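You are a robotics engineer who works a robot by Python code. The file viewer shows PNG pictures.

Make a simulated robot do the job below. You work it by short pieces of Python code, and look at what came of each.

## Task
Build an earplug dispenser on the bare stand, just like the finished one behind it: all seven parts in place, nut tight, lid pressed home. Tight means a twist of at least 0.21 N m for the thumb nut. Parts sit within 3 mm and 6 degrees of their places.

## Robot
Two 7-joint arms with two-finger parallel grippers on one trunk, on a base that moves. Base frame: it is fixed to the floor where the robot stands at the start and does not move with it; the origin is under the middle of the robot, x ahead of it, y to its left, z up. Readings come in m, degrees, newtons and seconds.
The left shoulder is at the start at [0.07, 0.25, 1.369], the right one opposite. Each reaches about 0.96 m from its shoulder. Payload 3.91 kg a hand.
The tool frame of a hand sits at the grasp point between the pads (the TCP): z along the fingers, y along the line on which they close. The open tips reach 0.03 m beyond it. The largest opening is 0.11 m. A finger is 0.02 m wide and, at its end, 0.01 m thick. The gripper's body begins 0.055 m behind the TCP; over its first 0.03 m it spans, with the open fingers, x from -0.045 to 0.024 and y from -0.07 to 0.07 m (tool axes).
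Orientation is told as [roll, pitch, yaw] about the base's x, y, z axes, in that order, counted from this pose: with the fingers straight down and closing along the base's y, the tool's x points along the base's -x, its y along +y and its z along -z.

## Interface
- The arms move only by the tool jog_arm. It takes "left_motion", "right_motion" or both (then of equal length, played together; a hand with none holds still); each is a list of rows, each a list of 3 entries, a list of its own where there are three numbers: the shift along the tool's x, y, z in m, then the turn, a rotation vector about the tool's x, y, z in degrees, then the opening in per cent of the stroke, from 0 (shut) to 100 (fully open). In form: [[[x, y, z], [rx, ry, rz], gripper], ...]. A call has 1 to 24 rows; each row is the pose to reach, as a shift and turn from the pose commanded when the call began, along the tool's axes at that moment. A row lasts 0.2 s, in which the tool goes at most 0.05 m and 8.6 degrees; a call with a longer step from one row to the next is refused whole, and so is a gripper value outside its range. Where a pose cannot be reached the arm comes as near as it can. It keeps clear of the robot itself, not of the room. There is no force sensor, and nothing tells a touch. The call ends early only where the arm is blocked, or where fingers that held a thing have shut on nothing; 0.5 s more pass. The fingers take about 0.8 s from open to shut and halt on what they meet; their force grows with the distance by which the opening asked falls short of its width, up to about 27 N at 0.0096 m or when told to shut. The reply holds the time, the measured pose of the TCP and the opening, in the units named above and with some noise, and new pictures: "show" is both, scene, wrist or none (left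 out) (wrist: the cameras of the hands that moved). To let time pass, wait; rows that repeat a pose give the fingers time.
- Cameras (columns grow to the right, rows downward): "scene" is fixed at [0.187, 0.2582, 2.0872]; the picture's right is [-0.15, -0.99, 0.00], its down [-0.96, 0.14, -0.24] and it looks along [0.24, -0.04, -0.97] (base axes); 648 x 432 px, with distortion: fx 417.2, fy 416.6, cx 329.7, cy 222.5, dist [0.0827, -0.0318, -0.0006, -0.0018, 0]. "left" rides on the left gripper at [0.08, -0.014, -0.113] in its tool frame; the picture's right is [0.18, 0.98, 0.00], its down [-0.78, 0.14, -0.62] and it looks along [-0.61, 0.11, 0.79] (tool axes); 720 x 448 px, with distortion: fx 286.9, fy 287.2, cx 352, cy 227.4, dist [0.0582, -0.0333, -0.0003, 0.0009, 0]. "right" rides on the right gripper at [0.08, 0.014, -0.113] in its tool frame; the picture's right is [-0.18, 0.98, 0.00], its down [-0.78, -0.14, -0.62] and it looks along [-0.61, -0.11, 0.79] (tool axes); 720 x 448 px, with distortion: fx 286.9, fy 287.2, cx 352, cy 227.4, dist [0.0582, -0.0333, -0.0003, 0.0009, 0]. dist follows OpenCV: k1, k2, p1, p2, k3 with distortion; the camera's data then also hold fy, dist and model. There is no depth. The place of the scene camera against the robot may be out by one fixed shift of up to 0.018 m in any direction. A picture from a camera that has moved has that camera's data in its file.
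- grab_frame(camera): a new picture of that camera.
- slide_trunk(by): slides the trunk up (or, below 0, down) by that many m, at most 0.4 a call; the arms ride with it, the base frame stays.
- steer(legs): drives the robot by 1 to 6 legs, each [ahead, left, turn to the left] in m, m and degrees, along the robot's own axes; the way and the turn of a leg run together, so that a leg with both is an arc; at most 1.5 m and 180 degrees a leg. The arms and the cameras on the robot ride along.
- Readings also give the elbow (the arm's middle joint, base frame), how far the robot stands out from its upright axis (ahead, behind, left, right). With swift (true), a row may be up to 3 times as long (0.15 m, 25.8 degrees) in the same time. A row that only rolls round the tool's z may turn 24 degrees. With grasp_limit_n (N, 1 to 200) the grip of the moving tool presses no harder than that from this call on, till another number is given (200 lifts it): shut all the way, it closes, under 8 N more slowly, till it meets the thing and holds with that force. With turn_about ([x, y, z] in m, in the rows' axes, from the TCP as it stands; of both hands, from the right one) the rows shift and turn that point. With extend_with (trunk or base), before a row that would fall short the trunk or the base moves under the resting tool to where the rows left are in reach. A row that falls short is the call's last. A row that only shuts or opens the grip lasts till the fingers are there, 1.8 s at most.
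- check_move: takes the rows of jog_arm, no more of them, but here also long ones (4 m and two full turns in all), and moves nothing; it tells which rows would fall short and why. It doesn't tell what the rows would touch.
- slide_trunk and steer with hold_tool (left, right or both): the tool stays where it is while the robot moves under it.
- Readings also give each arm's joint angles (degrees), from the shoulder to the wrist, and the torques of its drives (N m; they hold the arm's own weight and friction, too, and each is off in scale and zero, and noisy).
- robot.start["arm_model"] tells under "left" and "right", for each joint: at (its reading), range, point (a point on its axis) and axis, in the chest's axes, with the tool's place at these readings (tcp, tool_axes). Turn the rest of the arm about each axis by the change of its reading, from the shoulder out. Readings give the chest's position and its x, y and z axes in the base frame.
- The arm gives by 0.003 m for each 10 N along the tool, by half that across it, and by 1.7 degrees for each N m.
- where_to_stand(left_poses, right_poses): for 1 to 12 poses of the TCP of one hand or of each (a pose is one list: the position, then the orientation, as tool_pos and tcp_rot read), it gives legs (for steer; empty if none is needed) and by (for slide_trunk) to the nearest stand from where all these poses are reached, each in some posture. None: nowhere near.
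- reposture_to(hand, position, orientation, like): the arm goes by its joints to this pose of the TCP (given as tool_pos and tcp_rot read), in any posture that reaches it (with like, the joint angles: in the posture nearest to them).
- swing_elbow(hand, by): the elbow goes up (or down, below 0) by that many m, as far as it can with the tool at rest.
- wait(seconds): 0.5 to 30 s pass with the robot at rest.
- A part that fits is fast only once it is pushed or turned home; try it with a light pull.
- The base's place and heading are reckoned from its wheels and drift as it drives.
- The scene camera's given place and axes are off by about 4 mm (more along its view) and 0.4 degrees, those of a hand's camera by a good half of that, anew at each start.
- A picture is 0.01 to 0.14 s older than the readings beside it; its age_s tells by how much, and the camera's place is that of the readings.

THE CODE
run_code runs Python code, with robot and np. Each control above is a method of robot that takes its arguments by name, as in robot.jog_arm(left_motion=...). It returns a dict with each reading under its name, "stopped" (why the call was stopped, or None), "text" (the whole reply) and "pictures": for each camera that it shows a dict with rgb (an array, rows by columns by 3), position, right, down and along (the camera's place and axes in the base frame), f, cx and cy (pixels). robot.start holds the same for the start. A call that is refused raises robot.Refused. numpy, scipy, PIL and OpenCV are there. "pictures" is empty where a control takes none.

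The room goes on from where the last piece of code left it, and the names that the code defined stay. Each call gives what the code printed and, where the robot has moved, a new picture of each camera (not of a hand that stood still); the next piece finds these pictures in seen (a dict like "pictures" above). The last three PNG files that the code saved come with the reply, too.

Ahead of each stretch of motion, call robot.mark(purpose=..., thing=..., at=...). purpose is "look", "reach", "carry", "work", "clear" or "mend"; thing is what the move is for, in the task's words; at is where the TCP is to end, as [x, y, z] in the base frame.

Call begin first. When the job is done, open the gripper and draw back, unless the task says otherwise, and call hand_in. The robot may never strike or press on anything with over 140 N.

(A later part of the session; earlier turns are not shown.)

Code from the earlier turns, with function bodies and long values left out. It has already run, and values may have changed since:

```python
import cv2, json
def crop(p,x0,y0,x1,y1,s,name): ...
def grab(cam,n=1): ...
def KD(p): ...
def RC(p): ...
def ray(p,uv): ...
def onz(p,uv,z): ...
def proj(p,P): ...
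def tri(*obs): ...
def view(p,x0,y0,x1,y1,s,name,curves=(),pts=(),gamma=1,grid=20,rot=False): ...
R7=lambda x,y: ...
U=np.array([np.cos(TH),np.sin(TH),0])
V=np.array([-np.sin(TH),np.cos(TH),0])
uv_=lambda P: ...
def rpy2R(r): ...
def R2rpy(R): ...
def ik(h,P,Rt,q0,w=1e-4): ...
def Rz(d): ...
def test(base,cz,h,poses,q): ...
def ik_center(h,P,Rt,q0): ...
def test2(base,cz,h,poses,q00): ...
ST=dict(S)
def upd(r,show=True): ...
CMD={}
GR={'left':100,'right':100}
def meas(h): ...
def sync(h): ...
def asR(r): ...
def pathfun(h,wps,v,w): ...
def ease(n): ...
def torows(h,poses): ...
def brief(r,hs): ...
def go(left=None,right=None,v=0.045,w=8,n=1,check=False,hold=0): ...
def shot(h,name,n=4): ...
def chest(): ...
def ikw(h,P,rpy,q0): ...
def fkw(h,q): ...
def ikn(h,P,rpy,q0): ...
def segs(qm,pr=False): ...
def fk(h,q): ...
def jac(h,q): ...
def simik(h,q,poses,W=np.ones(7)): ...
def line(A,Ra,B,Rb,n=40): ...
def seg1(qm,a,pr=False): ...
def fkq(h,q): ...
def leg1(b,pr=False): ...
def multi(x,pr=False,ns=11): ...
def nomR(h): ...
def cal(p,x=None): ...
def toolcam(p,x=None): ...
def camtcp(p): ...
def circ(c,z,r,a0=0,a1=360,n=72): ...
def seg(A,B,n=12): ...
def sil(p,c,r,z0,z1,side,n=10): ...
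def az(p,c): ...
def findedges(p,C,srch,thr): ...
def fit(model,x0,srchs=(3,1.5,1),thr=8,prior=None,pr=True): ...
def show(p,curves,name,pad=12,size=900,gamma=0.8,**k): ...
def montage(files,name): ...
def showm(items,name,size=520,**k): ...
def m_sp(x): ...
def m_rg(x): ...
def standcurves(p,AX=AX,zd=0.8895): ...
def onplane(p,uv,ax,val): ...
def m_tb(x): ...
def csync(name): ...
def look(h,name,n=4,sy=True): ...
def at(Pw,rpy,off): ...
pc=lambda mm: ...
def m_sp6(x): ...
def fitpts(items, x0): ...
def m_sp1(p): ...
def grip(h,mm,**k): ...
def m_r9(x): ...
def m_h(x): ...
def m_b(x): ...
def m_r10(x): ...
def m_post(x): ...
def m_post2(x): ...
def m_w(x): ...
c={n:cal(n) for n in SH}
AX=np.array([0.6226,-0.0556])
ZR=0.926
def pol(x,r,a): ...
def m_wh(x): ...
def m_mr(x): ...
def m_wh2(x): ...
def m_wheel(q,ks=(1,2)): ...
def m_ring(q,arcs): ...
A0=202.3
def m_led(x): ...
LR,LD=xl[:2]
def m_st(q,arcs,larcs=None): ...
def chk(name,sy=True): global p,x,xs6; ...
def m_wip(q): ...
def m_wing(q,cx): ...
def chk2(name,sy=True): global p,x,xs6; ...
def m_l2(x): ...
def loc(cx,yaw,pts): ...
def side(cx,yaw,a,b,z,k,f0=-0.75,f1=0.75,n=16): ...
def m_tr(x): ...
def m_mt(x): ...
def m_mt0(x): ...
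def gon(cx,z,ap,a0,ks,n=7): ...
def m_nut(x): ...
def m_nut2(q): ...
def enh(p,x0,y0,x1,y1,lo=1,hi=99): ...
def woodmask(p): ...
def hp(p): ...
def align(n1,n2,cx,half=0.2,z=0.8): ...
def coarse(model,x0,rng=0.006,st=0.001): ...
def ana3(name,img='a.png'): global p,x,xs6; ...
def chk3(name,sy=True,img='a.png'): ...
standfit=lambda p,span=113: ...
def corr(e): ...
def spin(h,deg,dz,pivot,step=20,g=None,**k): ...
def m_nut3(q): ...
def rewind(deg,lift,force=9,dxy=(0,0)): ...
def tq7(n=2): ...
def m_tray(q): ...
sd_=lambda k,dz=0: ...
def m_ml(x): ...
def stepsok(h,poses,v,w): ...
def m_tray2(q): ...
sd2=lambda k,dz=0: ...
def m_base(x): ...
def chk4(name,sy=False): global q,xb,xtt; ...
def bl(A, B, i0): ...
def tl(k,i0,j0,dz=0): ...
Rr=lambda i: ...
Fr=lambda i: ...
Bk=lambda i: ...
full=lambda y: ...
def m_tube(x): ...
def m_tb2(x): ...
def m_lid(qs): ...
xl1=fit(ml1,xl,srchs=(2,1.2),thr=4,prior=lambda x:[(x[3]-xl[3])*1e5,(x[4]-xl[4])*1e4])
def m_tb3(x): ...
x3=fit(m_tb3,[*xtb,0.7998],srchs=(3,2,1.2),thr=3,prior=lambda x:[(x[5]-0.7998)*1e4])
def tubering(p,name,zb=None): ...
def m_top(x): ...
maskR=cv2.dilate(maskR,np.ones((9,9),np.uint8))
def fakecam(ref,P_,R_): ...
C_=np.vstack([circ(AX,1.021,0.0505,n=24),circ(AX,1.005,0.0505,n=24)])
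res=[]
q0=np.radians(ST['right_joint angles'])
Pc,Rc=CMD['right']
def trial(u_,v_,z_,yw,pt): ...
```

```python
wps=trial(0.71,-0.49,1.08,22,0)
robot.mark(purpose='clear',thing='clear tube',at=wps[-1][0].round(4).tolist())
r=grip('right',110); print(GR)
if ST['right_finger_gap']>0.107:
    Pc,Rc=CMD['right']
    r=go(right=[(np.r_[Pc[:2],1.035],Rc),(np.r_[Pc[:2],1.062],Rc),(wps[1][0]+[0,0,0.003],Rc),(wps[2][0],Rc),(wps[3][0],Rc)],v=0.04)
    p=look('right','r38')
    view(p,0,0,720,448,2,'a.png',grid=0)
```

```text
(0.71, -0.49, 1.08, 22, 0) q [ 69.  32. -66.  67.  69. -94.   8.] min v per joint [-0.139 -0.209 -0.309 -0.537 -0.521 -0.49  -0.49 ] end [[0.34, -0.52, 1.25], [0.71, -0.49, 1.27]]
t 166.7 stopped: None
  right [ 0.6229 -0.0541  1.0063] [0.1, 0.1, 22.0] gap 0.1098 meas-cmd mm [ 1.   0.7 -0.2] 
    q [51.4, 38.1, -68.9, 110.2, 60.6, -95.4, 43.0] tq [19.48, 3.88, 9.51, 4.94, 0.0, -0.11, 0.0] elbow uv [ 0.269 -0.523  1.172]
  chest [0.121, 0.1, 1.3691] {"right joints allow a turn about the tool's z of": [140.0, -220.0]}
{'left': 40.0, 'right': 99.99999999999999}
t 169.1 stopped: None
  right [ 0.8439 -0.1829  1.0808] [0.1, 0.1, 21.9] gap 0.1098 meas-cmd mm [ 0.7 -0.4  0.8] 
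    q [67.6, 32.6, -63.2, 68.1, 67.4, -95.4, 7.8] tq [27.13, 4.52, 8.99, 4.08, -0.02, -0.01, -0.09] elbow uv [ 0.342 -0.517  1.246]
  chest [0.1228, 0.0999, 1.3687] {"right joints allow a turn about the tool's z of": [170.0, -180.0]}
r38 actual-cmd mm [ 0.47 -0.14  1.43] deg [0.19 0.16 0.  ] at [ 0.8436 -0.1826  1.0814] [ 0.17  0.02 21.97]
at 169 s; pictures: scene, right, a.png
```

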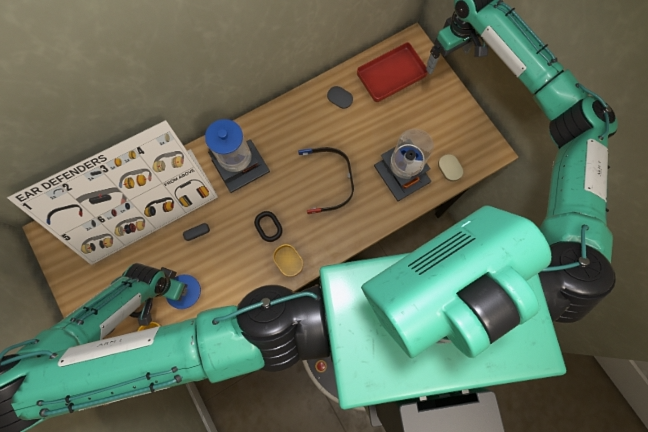

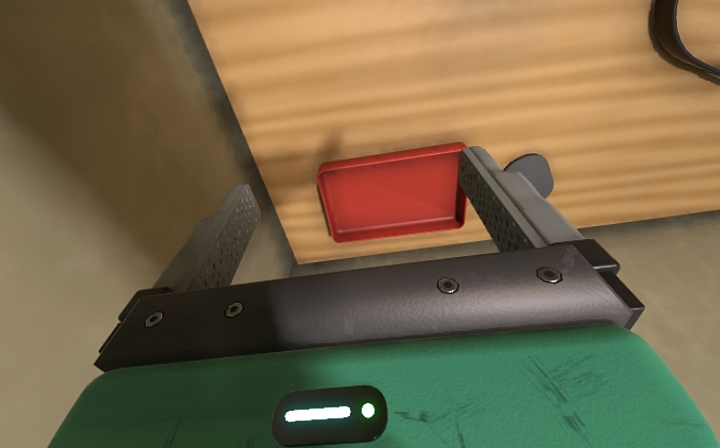

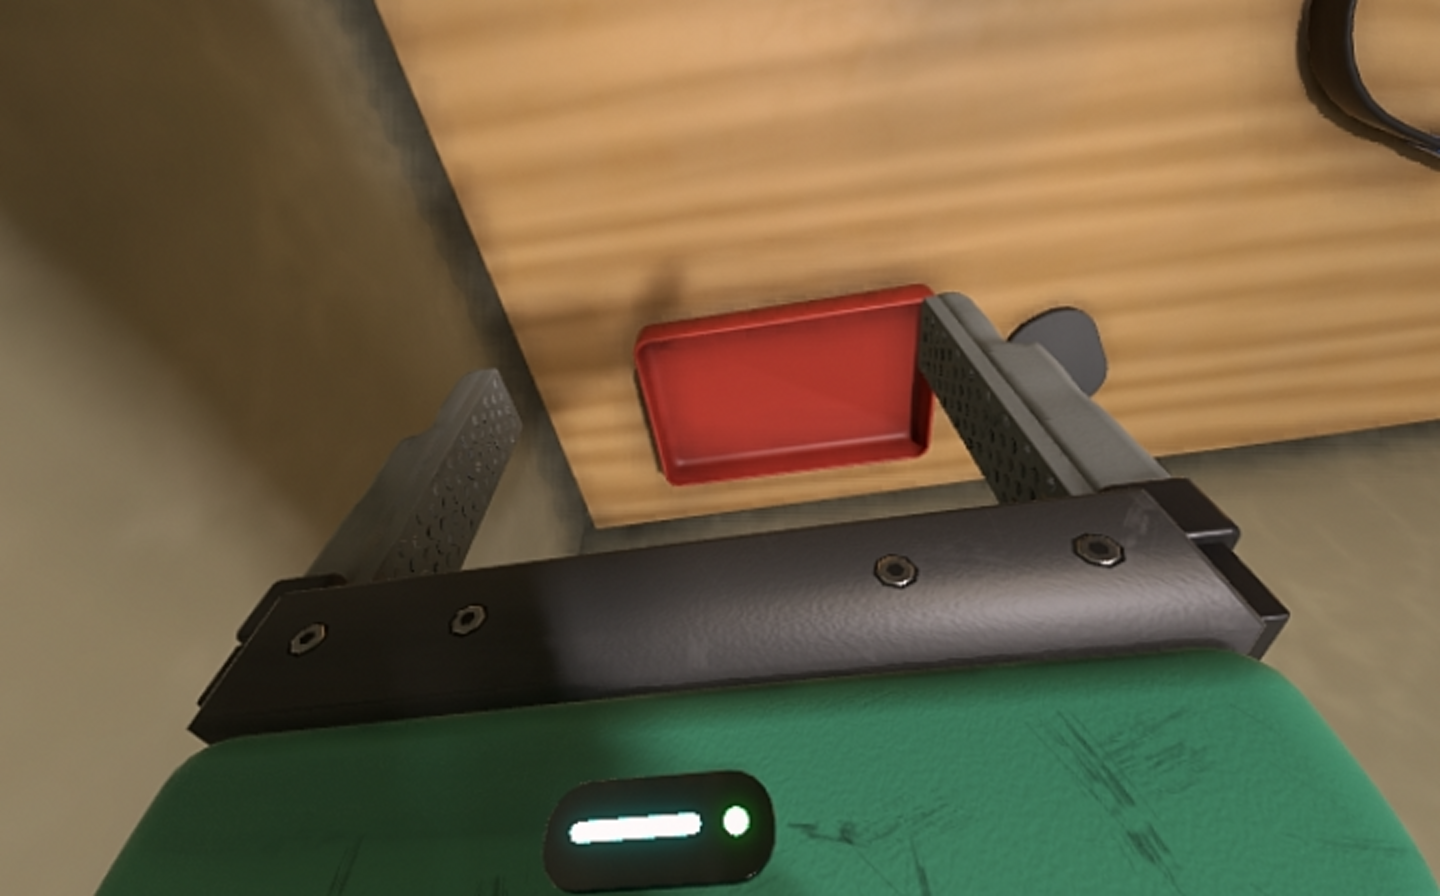

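```python
tgt=np.array([0.3503,0.6712,0.8448])
robot.mark(purpose='reach',thing='lid',at=tgt.tolist())
r=go(left=[(tgt+[0.0005,0.0004,0.016],[0,0,-28.2]),(tgt,[0,0,-28.2])],v=0.018)
pl=look('left','l31')
def m_lid1(q,arcs,near=50):
    def m(x):
        a=az(q,x)
        return [(q,circ(x,x[2],LRAD,a+a0,a+a1,max(6,int((a1-a0)/2)))) for a0,a1 in arcs]+[(q,circ(x,x[2]-LTH,LRAD,a-near,a+near,40))]
    return m
LRAD,LTH=0.05057,0.00318
mm_=m_lid1(pl,[(58,80),(165,195),(280,302)],45)
xl2=fit(mm_,xl1[:3],srchs=(4,2,1.2),thr=4)
t,R=camtcp('l31'); print('lid top in tool',R.T@(xl2-t))
showm(mm_(xl2),'a.png',size=900)
```

```text
t 170.2 stopped: None
  left [0.3489 0.673  0.8432] [-0.1, -0.1, -28.2] gap 0.0427 meas-cmd mm [-1.4  1.8 -1.6] 
    q [53.8, 92.1, -117.6, 106.8, 61.5, -29.9, 2.7] tq [3.21, 11.95, 1.44, 2.69, 0.21, 0.09, -0.33] elbow uv [0.456 0.62  1.358]
  chest [0.1227, 0.0999, 1.3687] {"left joints allow a turn about the tool's z of": [170.0, -170.0]}
l31 actual-cmd mm [-0.43  2.89 -0.01] deg [-0.14 -0.17  0.03] at [0.3499 0.6741 0.8448] [ -0.05  -0.22 -28.17]
fit [0.34983, 0.67091, 0.81218] n [11, 15, 11, 21] med [0.16, 0.08, 0.12, 0.21]
lid top in tool [-0.0013 -0.0028  0.0326]
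at 170 s; pictures: scene, left, a.png
```

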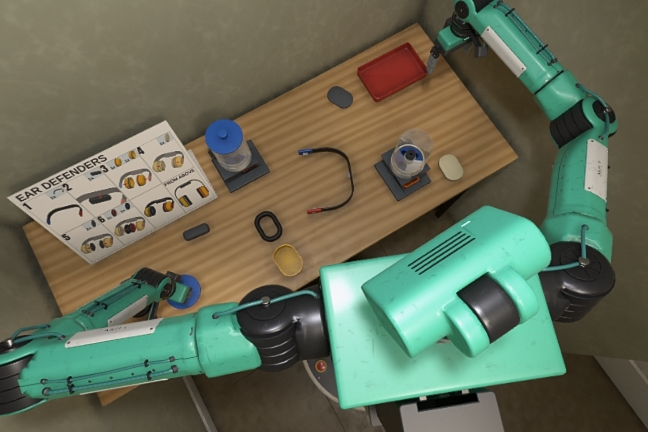

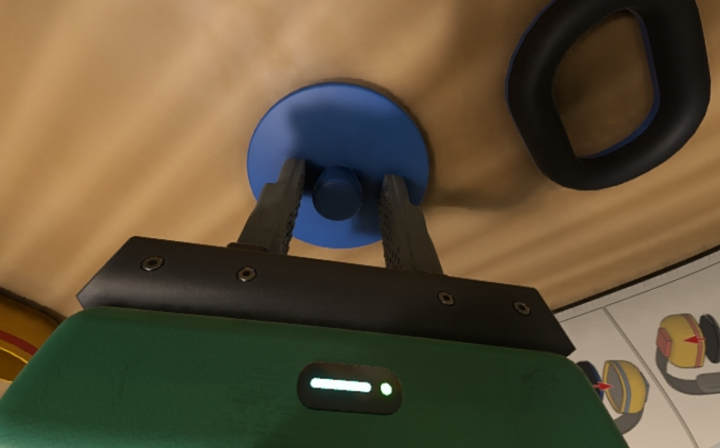

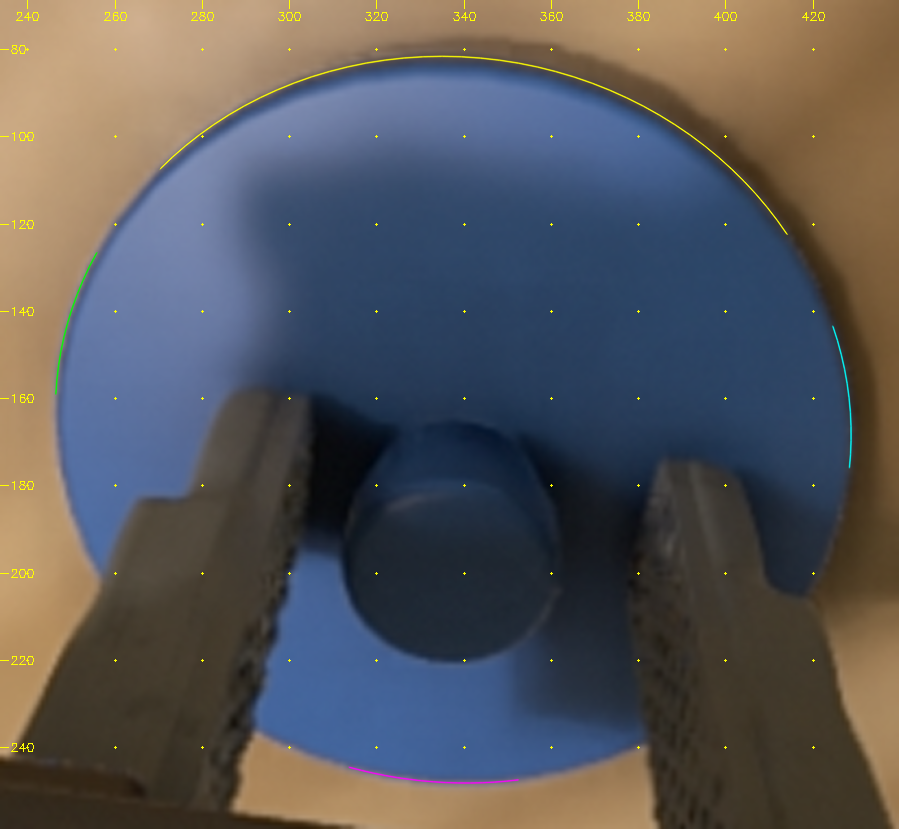

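```python
Pc,Rc=CMD['left']
d_=[-0.0009,-0.0020,0.0006]
r=upd(robot.jog_arm(left_motion=[[d_,[0,0,0],pc(34)],[d_,[0,0,0],pc(12)]]),False)
CMD['left']=(Pc+Rc@np.array(d_),Rc); GR['left']=pc(12); brief(r,['left'])
pl=look('left','l32',sy=False)
mm_=m_lid1(pl,[(58,105),(172,188),(255,302)],45)
xl2=fit(mm_,xl2,srchs=(4,2,1.2),thr=4)
t,R=camtcp('l32'); print('lid top in tool',R.T@(xl2-t))
showm(mm_(xl2),'a.png',size=900)
```

```text
t 171.3 stopped: None
  left [0.3504 0.6703 0.8422] [-0.4, -0.1, -28.3] gap 0.0243 meas-cmd mm [ 0.7 -1.6 -2. ] 
    q [53.6, 91.9, -117.6, 107.0, 61.2, -29.9, 3.3] tq [3.77, 12.03, 3.01, 2.27, 0.14, 0.0, -0.39] elbow uv [0.456 0.621 1.357]
  chest [0.1227, 0.0997, 1.3687] {"left joints allow a turn about the tool's z of": [170.0, -170.0]}
l32 actual-cmd mm [-0.77 -0.1  -0.61] deg [-0.12  0.12  0.04] at [0.349  0.6718 0.8436] [ -0.21  -0.17 -28.14]
fit [0.34895, 0.67139, 0.81214] n [23, 8, 23, 25] med [0.07, 0.17, 0.29, 0.21]
lid top in tool [-0.0001 -0.0002  0.0314]
at 171 s; pictures: scene, left, a.png
```

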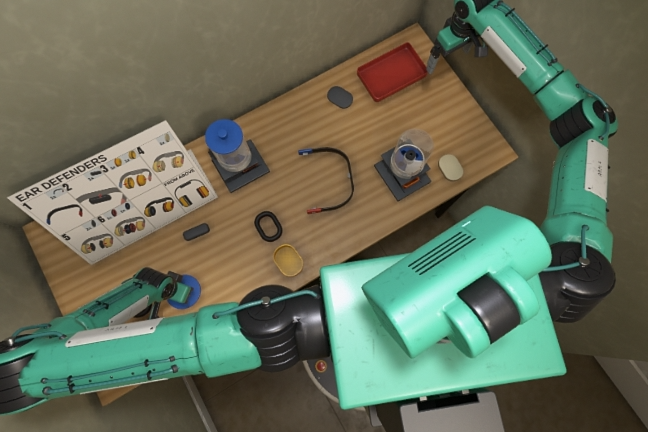

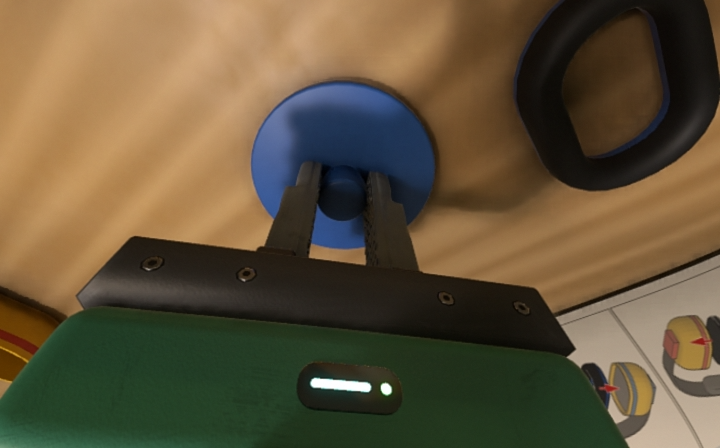

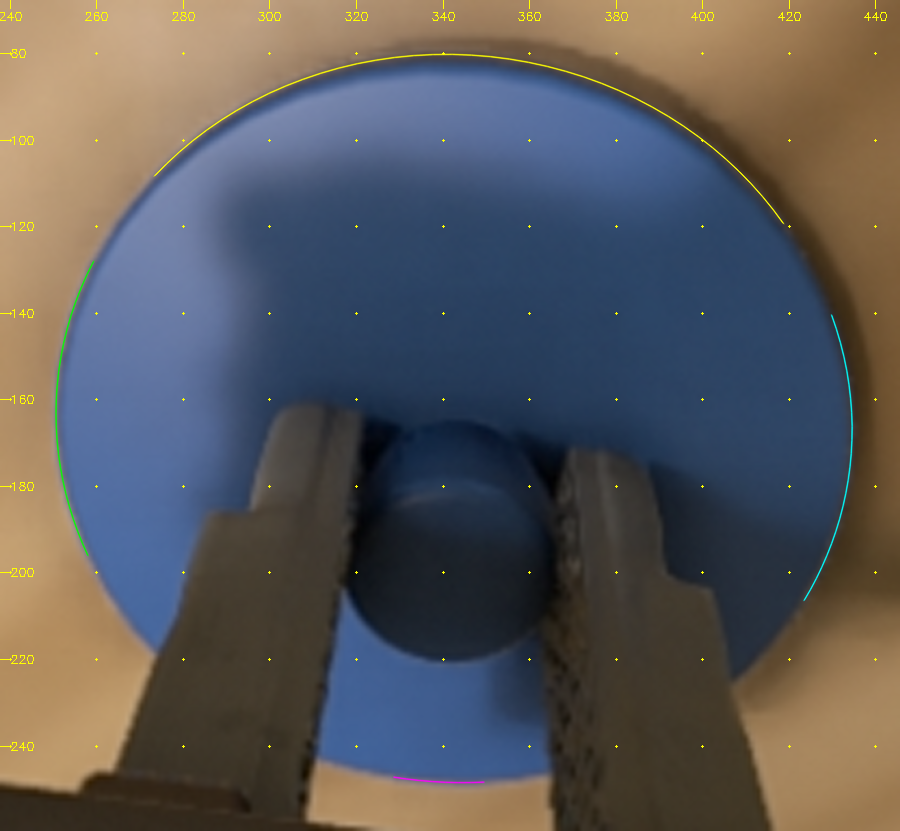

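```python
csync('l32')
t,R=camtcp('l32'); LTOP=R.T@(xl2-t); LN=R.T@np.array([0,0,1.]); print(LTOP,LN)
OL=[-0.2,-0.15,-22]
robot.mark(purpose='carry',thing='lid',at=[AX[0],AX[1],1.0566])
wl=[([0.358,0.655,0.895],[-0.2,-0.15,-28]),([0.47,0.41,1.04],[-0.2,-0.15,-26]),([0.575,0.13,1.115],[-0.2,-0.15,-23]),([0.615,-0.02,1.12],OL),([AX[0],AX[1],1.105],OL)]
try:
    r=go(left=wl,v=0.049)
except AssertionError as e_: print('too long',e_); r=None
if r is not None:
    pl=look('left','l33')
    view(pl,220,0,470,260,4,'a.png',grid=0)
```

```text
l32 actual-cmd mm [-0.77 -0.1  -0.61] deg [-0.12  0.12  0.04] at [0.349  0.6718 0.8436] [ -0.21  -0.17 -28.14]
[-0.0001 -0.0002  0.0314] [-0.003  -0.0037 -1.    ]
t 176.6 stopped: None
  left [ 0.6221 -0.0594  1.104 ] [0.0, -0.3, -22.1] gap 0.0243 meas-cmd mm [-0.5 -3.8 -1. ] 
    q [81.1, -2.5, -90.9, 85.2, 80.6, -88.7, 65.8] tq [27.64, -2.48, 8.27, 1.97, 0.21, 0.17, -0.41] elbow uv [0.657 0.065 1.308]
  chest [0.1238, 0.0961, 1.3674] {"left joints allow a turn about the tool's z of": [230.0, -120.0]}
l33 actual-cmd mm [-1.3  -5.24 -0.59] deg [ 0.25 -0.3  -0.01] at [ 0.6213 -0.0608  1.1044] [  0.15  -0.34 -22.02]
at 177 s; pictures: scene, left, a.png
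```

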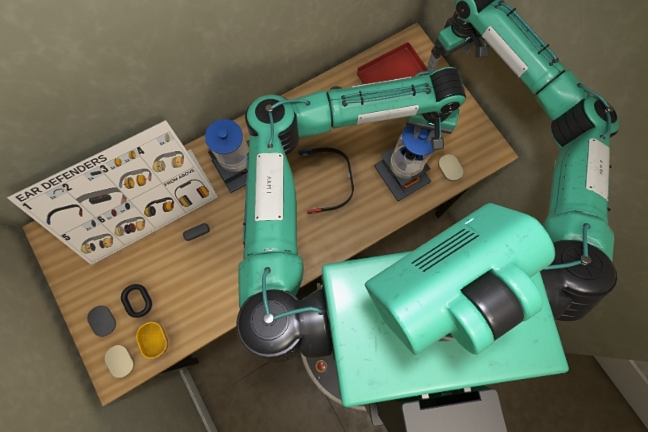

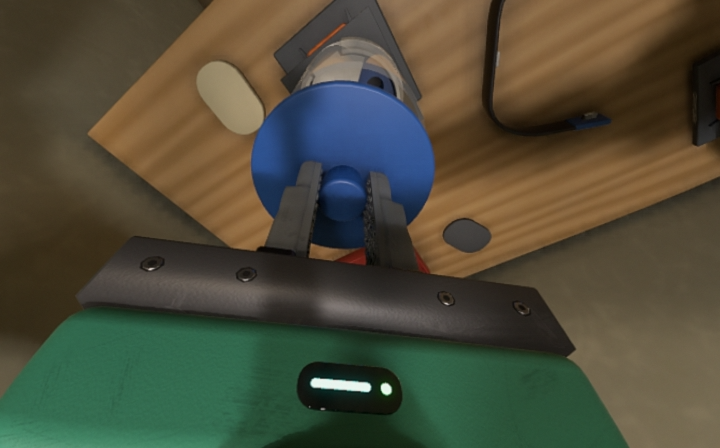

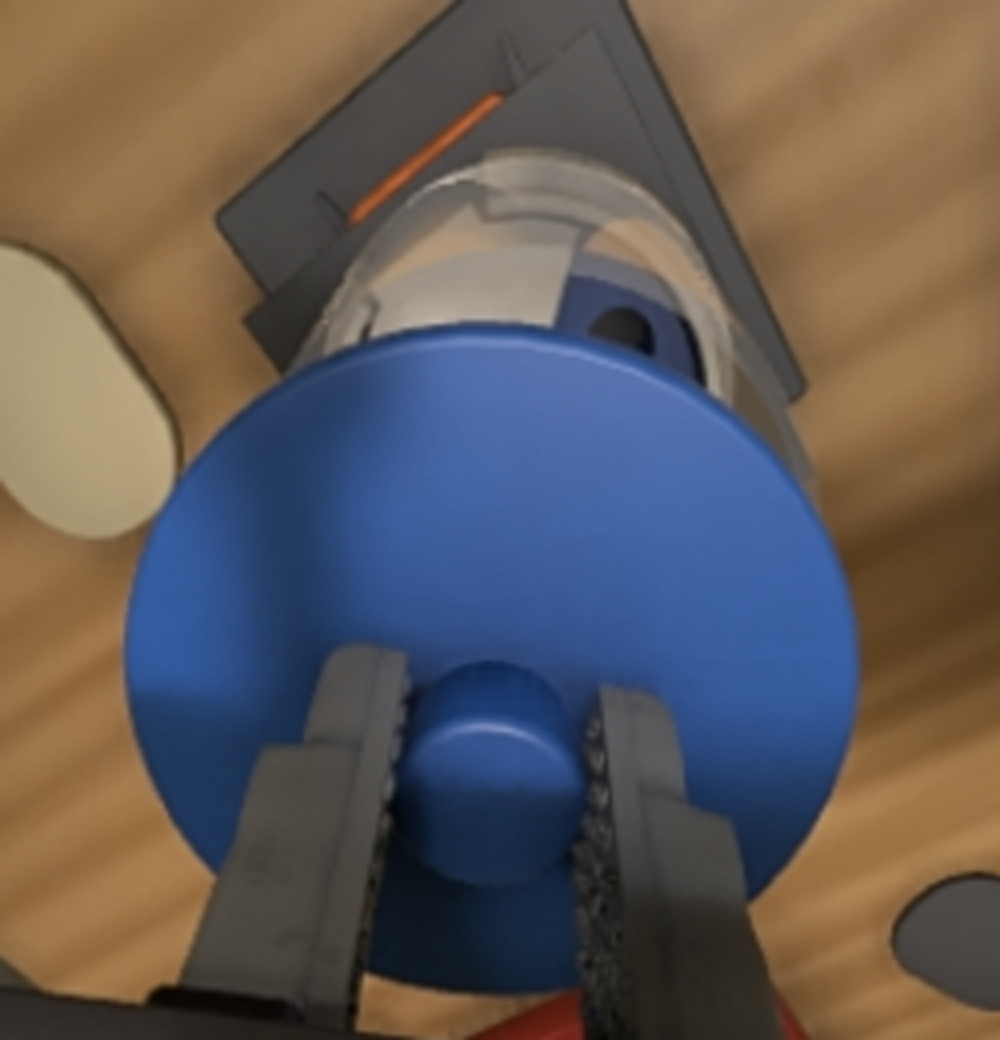

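```python
ZT=ZR+0.096; TRO,TRI=x3[3],x3[4]
def visible(q,C,lidc,marg=2.0):
    # keep points whose projection lies outside the lid's outline
    hull=cv2.convexHull(np.vstack([proj(q,circ(lidc,lidc[2],LRAD,n=90)),proj(q,circ(lidc,lidc[2]-LTH,LRAD,n=90))]).astype(np.float32))
    return np.array([cv2.pointPolygonTest(hull,(float(a_),float(b_)),True)<-marg for a_,b_ in proj(q,C)])
def lidtube(name,x0=None,rng=0.003):
    q=c[name]; t,R=camtcp(name); l0=t+R@LTOP
    ml_=m_lid1(q,[(58,105),(172,188),(255,302)],45)
    lc=fit(ml_,l0,srchs=(3,1.5,1),thr=4); print(' lid in tool',(R.T@(lc-t)*1000).round(2))
    a=az(q,AX)%360
    def full(x):
        return [circ(x,x[2]+0.096,TRO,a-70,a+70,70),circ(x,x[2]+0.096,TRI,a-70,a+70,70),
                sil(q,np.array(x),TRO,x[2]+0.01,x[2]+0.094,1,30),sil(q,np.array(x),TRO,x[2]+0.01,x[2]+0.094,-1,30),
                circ(x,x[2]-LD,LR,a-45,A0-26,35),circ(x,x[2],0.0428,a-80,A0-28,45),circ(x,x[2]-LD,TRO,A0-15,a+50,12)]
    x0=np.array([*AX,ZR]) if x0 is None else x0
    ms=[visible(q,C,lc) for C in full(x0)]
    def mk(idx): return lambda x:[(q,C[m]) for i,(C,m) in enumerate(zip(full(x),ms)) if m.sum()>4 and i in idx]
    pri=lambda x:[(x[2]-ZR)*3000]
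    mall=mk(range(7)); xa=fit(mall,coarse(mall,x0,rng,0.0005),srchs=(1.5,1),thr=2.5,prior=pri)
    out={'all':xa}
    for nm,idx in (('rim+sil',(0,1,2,3)),('stand',(4,5,6))):
        if mk(idx)(xa): out[nm]=fit(mk(idx),xa,srchs=(1.5,1),thr=2.5,prior=lambda x:[(x[2]-xa[2])*1e5])
    for nm,x in out.items(): print(' ',nm,'lid - tube xy mm',((lc-x)[:2]*1000).round(2),'flange gap mm',round((lc[2]-LTH-x[2]-0.096)*1000,2))
    showm(mall(xa),'a.png',size=1200)
    return lc,out
lc,out=lidtube('l33')
view(pl,280,25,435,135,8,'b.png',grid=0,gamma=0.8)
```

```text
fit [0.62155, -0.06107, 1.07275] n [23, 8, 23, 35] med [0.1, 0.5, 0.0, 0.2]
 lid in tool [-0.13 -0.2  31.67]
fit [0.62227, -0.05599, 0.92596] n [41, 34, 25, 27, 35, 44, 12] med [0.21, 0.29, 0.08, 0.47, 0.31, 0.22, 0.11]
fit [0.62222, -0.0559, 0.92596] n [42, 37, 25, 25] med [0.19, 0.17, 0.11, 0.43]
fit [0.62236, -0.05615, 0.92596] n [34, 44, 12] med [0.35, 0.1, 0.15]
  all lid - tube xy mm [-0.73 -5.08] flange gap mm 47.61
  rim+sil lid - tube xy mm [-0.68 -5.17] flange gap mm 47.61
  stand lid - tube xy mm [-0.81 -4.92] flange gap mm 47.61
at 177 s; pictures: a.png, b.png
```

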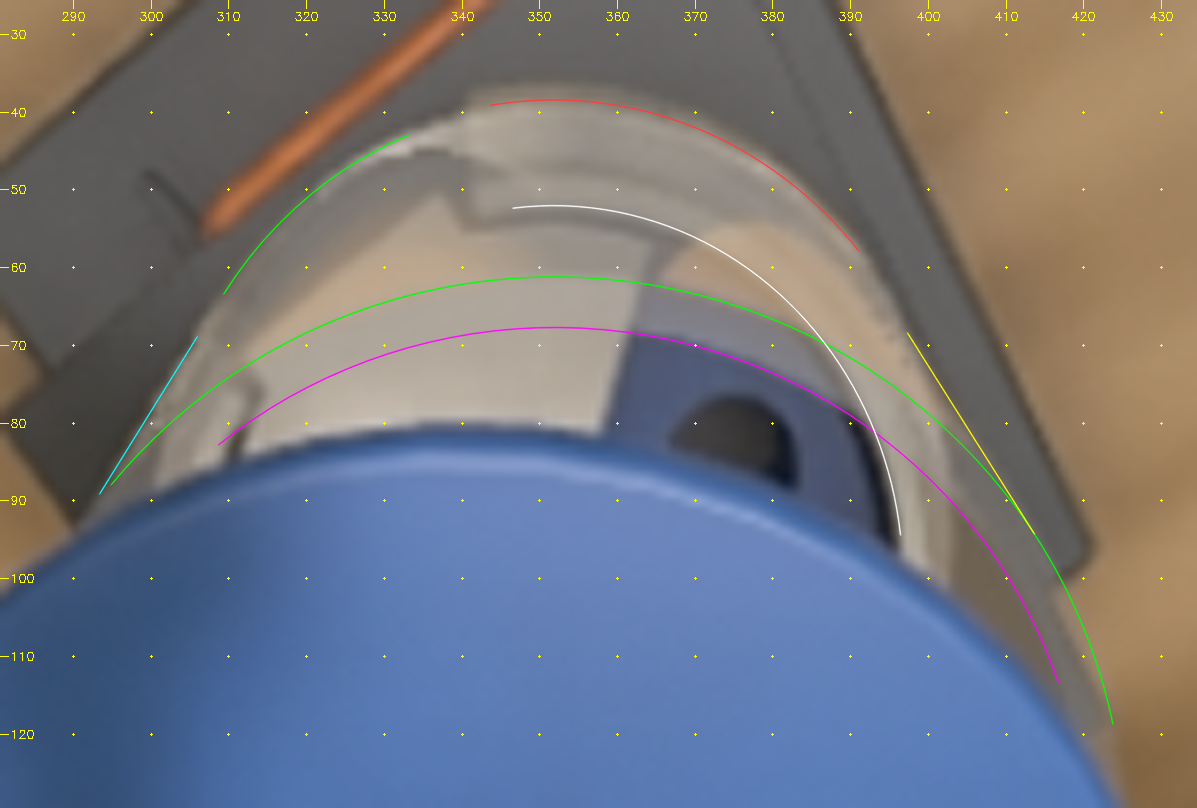

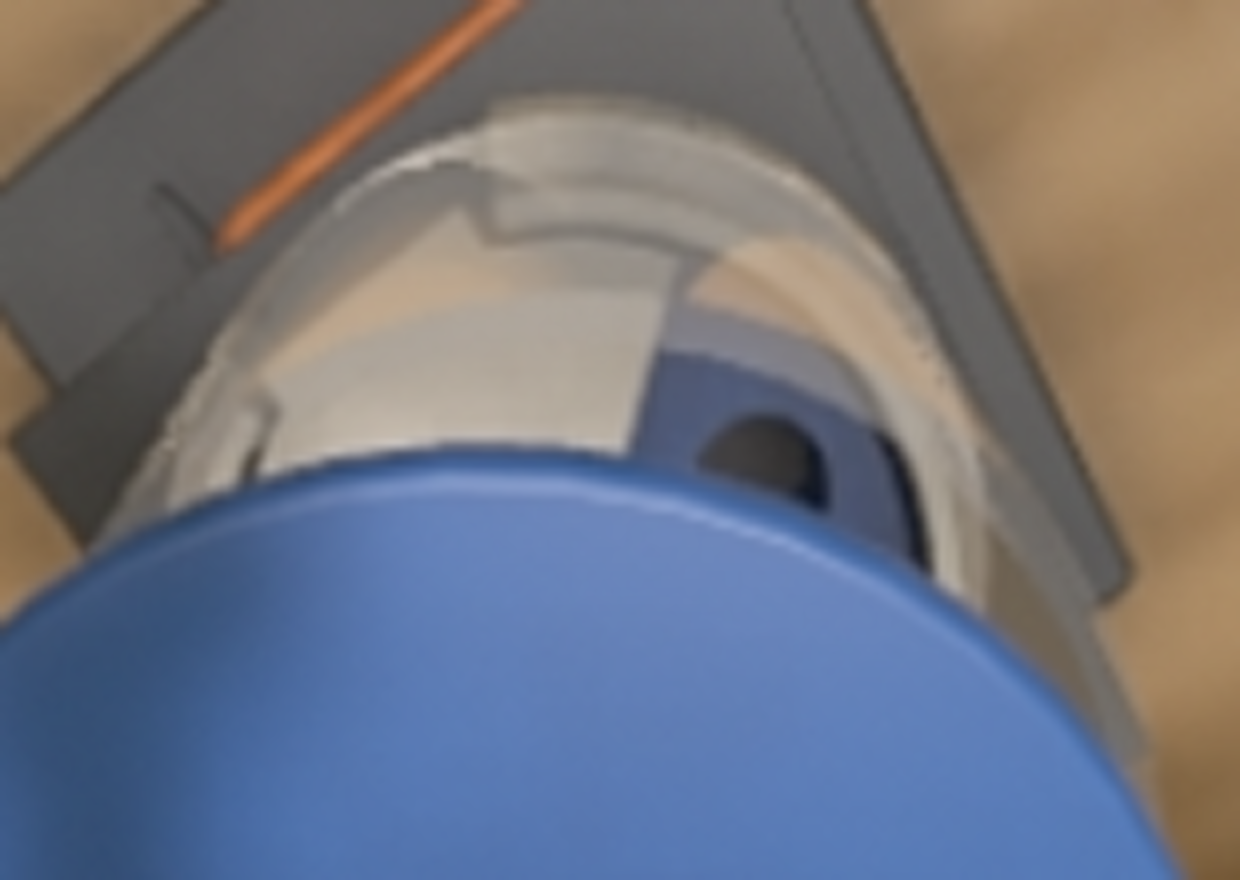

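```python
Pc,Rc=CMD['left']
r=go(left=[(Pc+[0.0006,0.0036,-0.034],[-0.05,-0.2,-22])],v=0.016)
pl=look('left','l34')
lc,out=lidtube('l34')
view(pl,260,25,435,135,7,'b.png',grid=0,gamma=0.8)
```

```text
t 178.0 stopped: None
  left [ 0.6232 -0.0562  1.0699] [-0.5, 0.2, -22.2] gap 0.0243 meas-cmd mm [ 1.3  1.  -0.5] 
    q [78.7, -2.0, -93.1, 84.3, 79.1, -85.8, 64.9] tq [27.58, -3.42, 7.39, 3.59, 0.08, 0.1, -0.25] elbow uv [0.653 0.07  1.289]
  chest [0.1254, 0.0965, 1.3693] {"left joints allow a turn about the tool's z of": [230.0, -110.0]}
l34 actual-cmd mm [0.25 0.08 0.74] deg [-0.31  0.37 -0.12] at [ 0.6222 -0.0572  1.0712] [ -0.47   0.02 -22.12]
fit [0.62208, -0.05774, 1.03943] n [21, 8, 23, 39] med [0.12, 0.11, 0.1, 0.19]
 lid in tool [-0.16 -0.31 31.72]
fit [0.62245, -0.05662, 0.92596] n [40, 19, 25, 33, 35, 12] med [0.42, 0.08, 0.41, 0.51, 0.29, 0.12]
fit [0.62234, -0.05651, 0.92596] n [40, 19, 26] med [0.22, 0.11, 0.35]
fit [0.62264, -0.05676, 0.92596] n [29, 35, 12] med [0.45, 0.14, 0.32]
  all lid - tube xy mm [-0.37 -1.12] flange gap mm 14.29
  rim+sil lid - tube xy mm [-0.27 -1.23] flange gap mm 14.29
  stand lid - tube xy mm [-0.56 -0.98] flange gap mm 14.29
at 178 s; pictures: scene, left, a.png, b.png
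```

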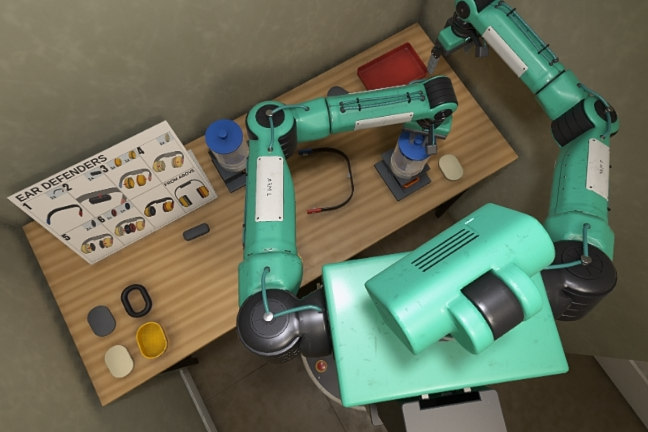

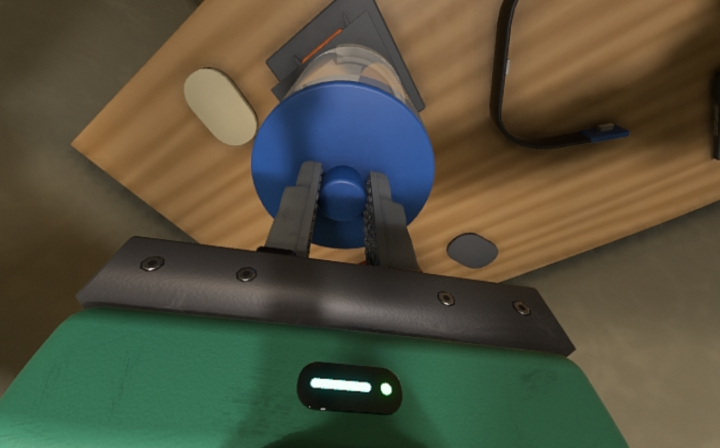

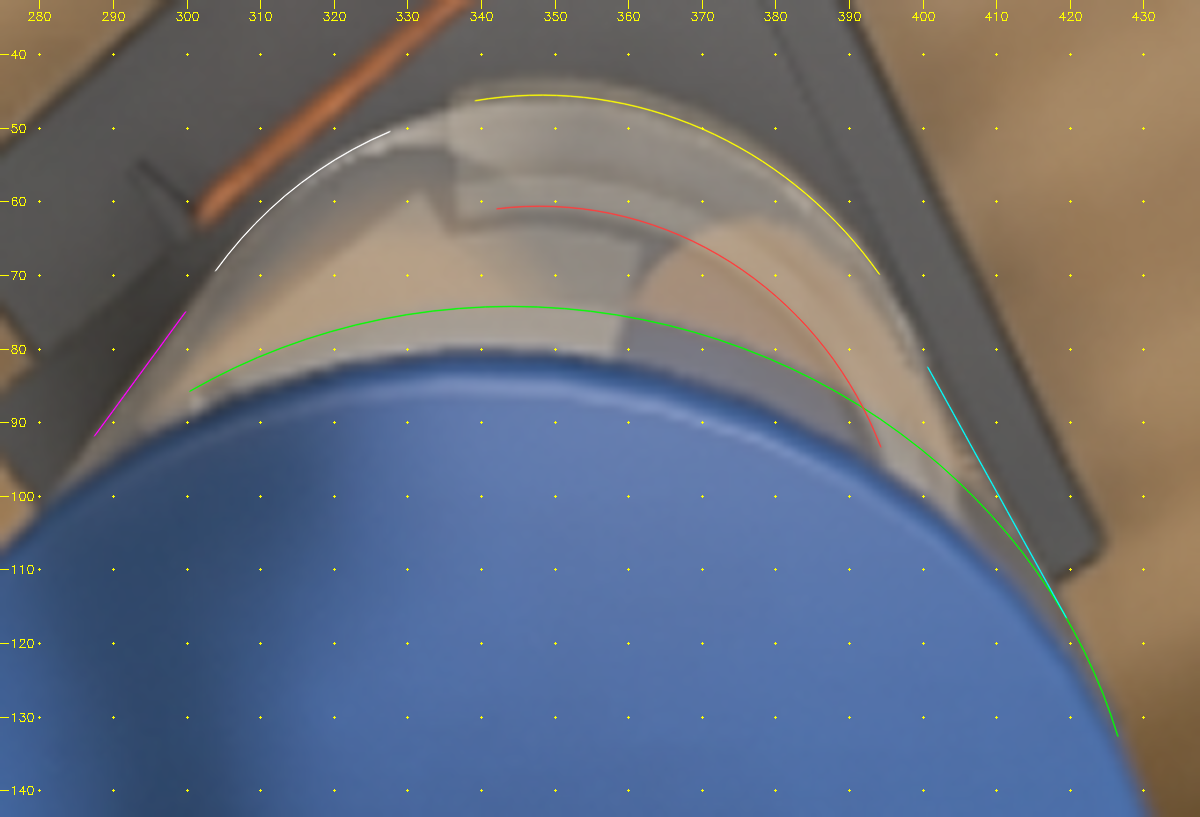

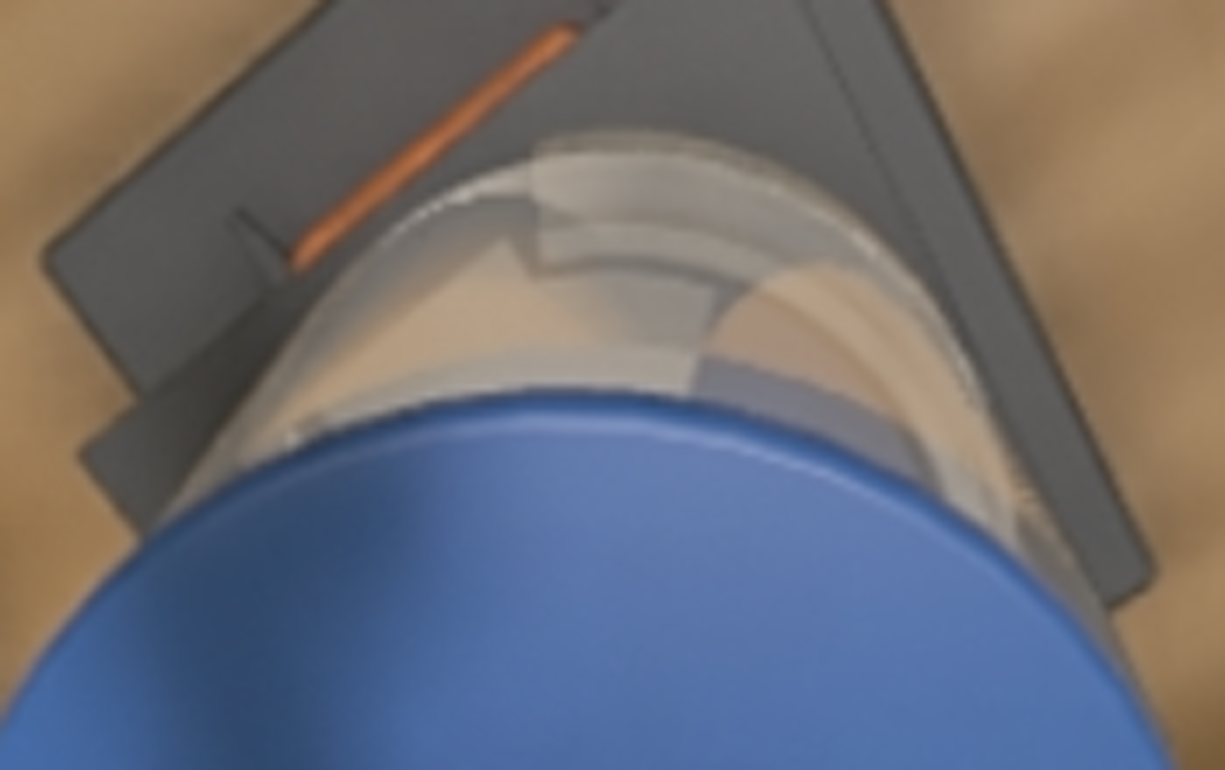

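```python
Pc,Rc=CMD['left']
r=go(left=[(Pc+[0.0003,0.0010,-0.003],[-0.35,-0.1,-22.1]),(Pc+[0.0003,0.0011,-0.009],[-0.35,-0.1,-22.1])],v=0.004)
pl=look('left','l35',sy=False)
lc,out=lidtube('l35')
view(pl,260,25,435,135,7,'b.png',grid=0,gamma=0.8)
```

```text
t 179.8 stopped: None
  left [ 0.6235 -0.0552  1.0595] [0.2, -0.1, -22.1] gap 0.0243 meas-cmd mm [ 1.   0.9 -2.7] 
    q [78.2, -2.2, -93.9, 83.8, 78.1, -85.4, 64.9] tq [27.89, -3.83, 7.94, 1.97, 0.04, 0.13, -0.4] elbow uv [0.654 0.073 1.286]
  chest [0.1253, 0.0965, 1.3693] {"left joints allow a turn about the tool's z of": [230.0, -110.0]}
l35 actual-cmd mm [ 0.98  1.15 -2.18] deg [ 0.5  -0.26  0.15] at [ 0.6234 -0.0549  1.06  ] [  0.21  -0.16 -21.95]
fit [0.6236, -0.05503, 1.0283] n [23, 8, 23, 39] med [0.1, 0.31, 0.08, 0.11]
 lid in tool [-0.11 -0.17 31.67]
fit [0.62356, -0.05448, 0.92871] n [40, 28, 5, 30, 22, 12] med [0.38, 0.37, 1.1, 0.44, 0.4, 0.51]
fit [0.62365, -0.05488, 0.92871] n [40, 28, 5] med [0.18, 0.59, 0.62]
fit [0.62272, -0.0551, 0.92871] n [34, 31, 0] med [0.21, 0.15, None]
  all lid - tube xy mm [ 0.04 -0.55] flange gap mm 0.41
  rim+sil lid - tube xy mm [-0.05 -0.15] flange gap mm 0.41
  stand lid - tube xy mm [0.88 0.07] flange gap mm 0.41
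at 180 s; pictures: scene, left, a.png, b.png
```

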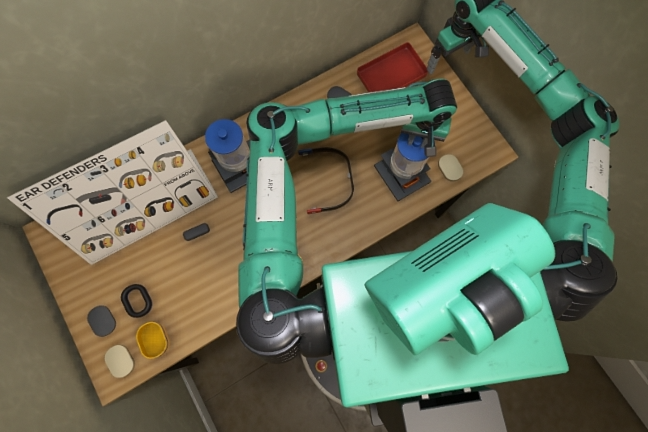

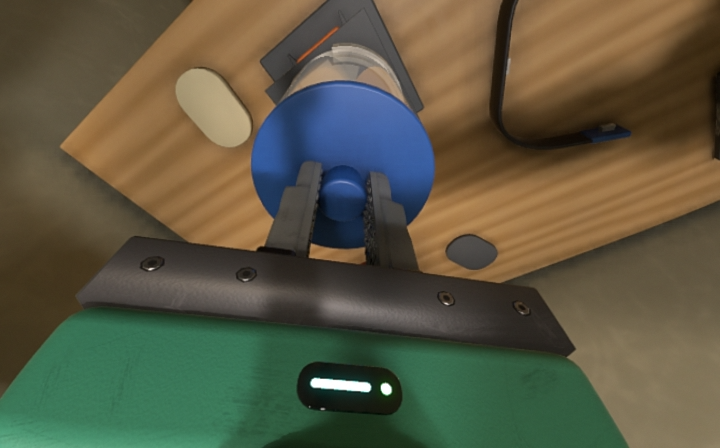

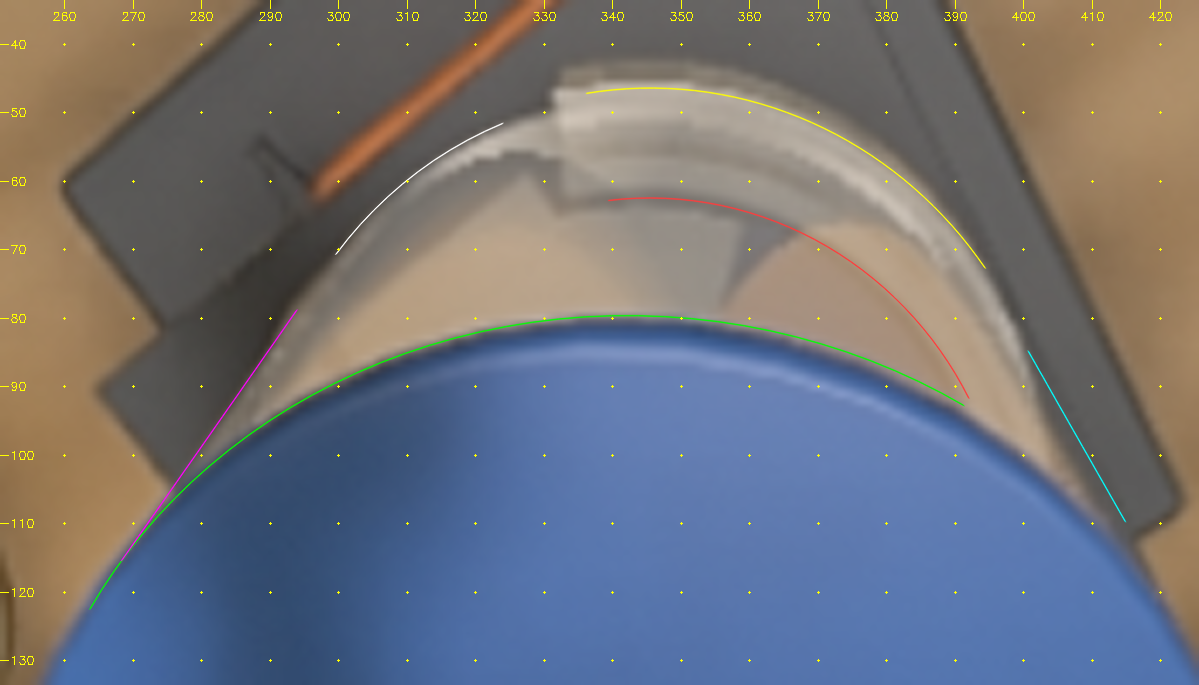

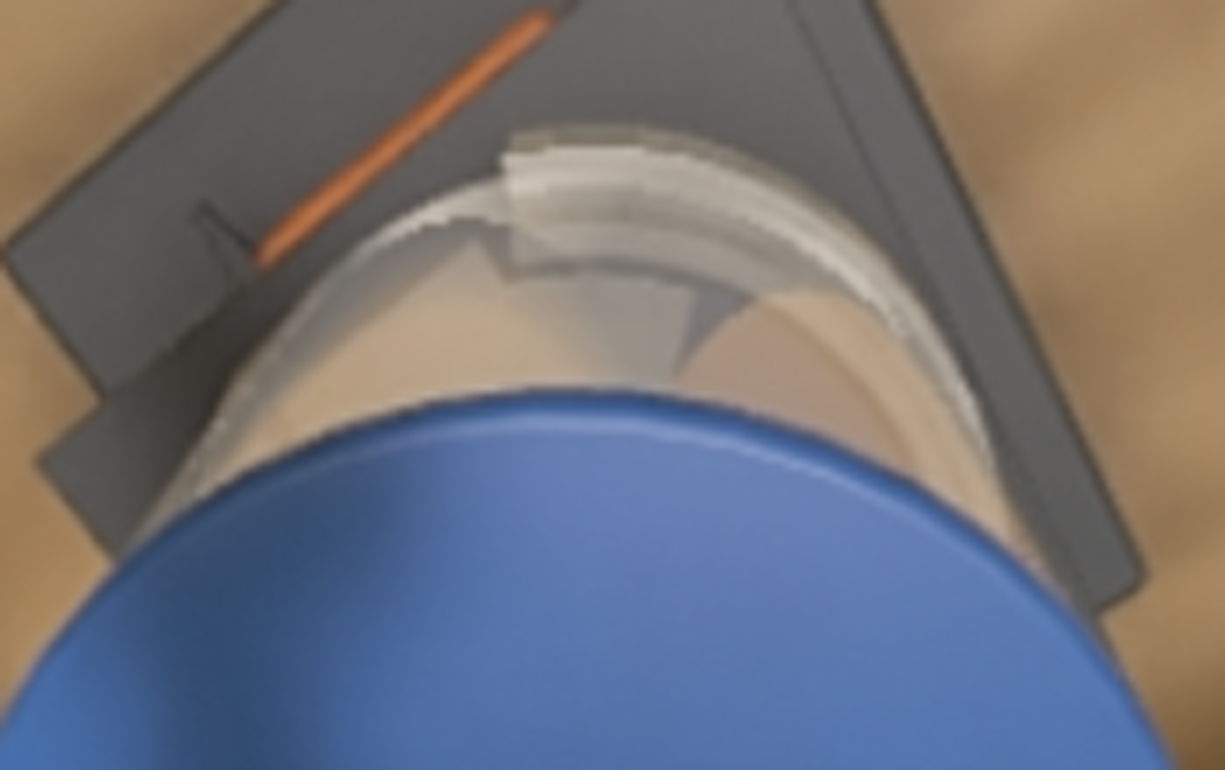

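```python
robot.mark(purpose='work',thing='lid',at=[AX[0],AX[1],1.0566])
def avgpose(h,n=10):
    T_=[]
    for _ in range(n):
        g_=robot.grab_frame(camera=h); d=dict(g_['pictures'][h]); d['hand']=h; t_,R_=camtcp(d); T_.append(np.r_[t_,R2rpy(R_)])
    T_=np.array(T_); return T_.mean(0),T_.std(0)
def force(h,tq0):
    q_=np.array(ST[h+'_joint angles']); p_,R_,J_=jac(h,q_); J_=J_*(180/np.pi if np.abs(J_[3:]).max()<0.1 else 1)
    dt=np.array(ST[h+'_joint torques'])-tq0
    return (chest()[1]@np.linalg.lstsq(J_[:3].T,dt,rcond=None)[0]).round(1)
TQ0=np.array([27.7,-3.3,7.85,2.5,0.1,0.13,-0.35])
Pc,Rc=CMD['left']
r=go(left=[(Pc+[-0.0002,-0.0002,-0.008],Rc)],v=0.004)
print('force',force('left',TQ0))
pl=look('left','l36',sy=False)
def lidonly(name):
    q=c[name]; t,R=camtcp(name); ml_=m_lid1(q,[(58,105),(172,188),(255,302)],45)
    lc=fit(ml_,t+R@LTOP,srchs=(3,1.5,1),thr=4); print(' lid in tool',(R.T@(lc-t)*1000).round(2),'flange gap',round((lc[2]-LTH-ZT)*1000,2)); return lc
lc=lidonly('l36')
view(pl,250,15,445,135,6,'b.png',grid=0,gamma=0.8)
```

```text
t 180.7 stopped: None
  left [ 0.6238 -0.0547  1.0576] [-0.3, -0.3, -22.0] gap 0.0242 meas-cmd mm [1.5 1.6 3.4] 
    q [77.8, -2.1, -93.8, 83.8, 77.8, -85.1, 64.7] tq [20.0, -3.77, 3.23, 1.96, 0.12, 0.52, -0.38] elbow uv [0.653 0.071 1.284]
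  chest [0.1227, 0.0977, 1.3692] {"left joints allow a turn about the tool's z of": [230.0, -110.0]}
force [ -0.9  -3.4 -15.9]
l36 actual-cmd mm [1.9  2.28 5.85] deg [ 0.03 -0.33  0.12] at [ 0.6242 -0.054   1.06  ] [ -0.2   -0.39 -21.98]
fit [0.62431, -0.05444, 1.02833] n [23, 8, 23, 40] med [0.1, 0.2, 0.1, 0.2]
 lid in tool [-0.1  -0.26 31.68] flange gap 3.15
at 181 s; pictures: scene, b.png
```

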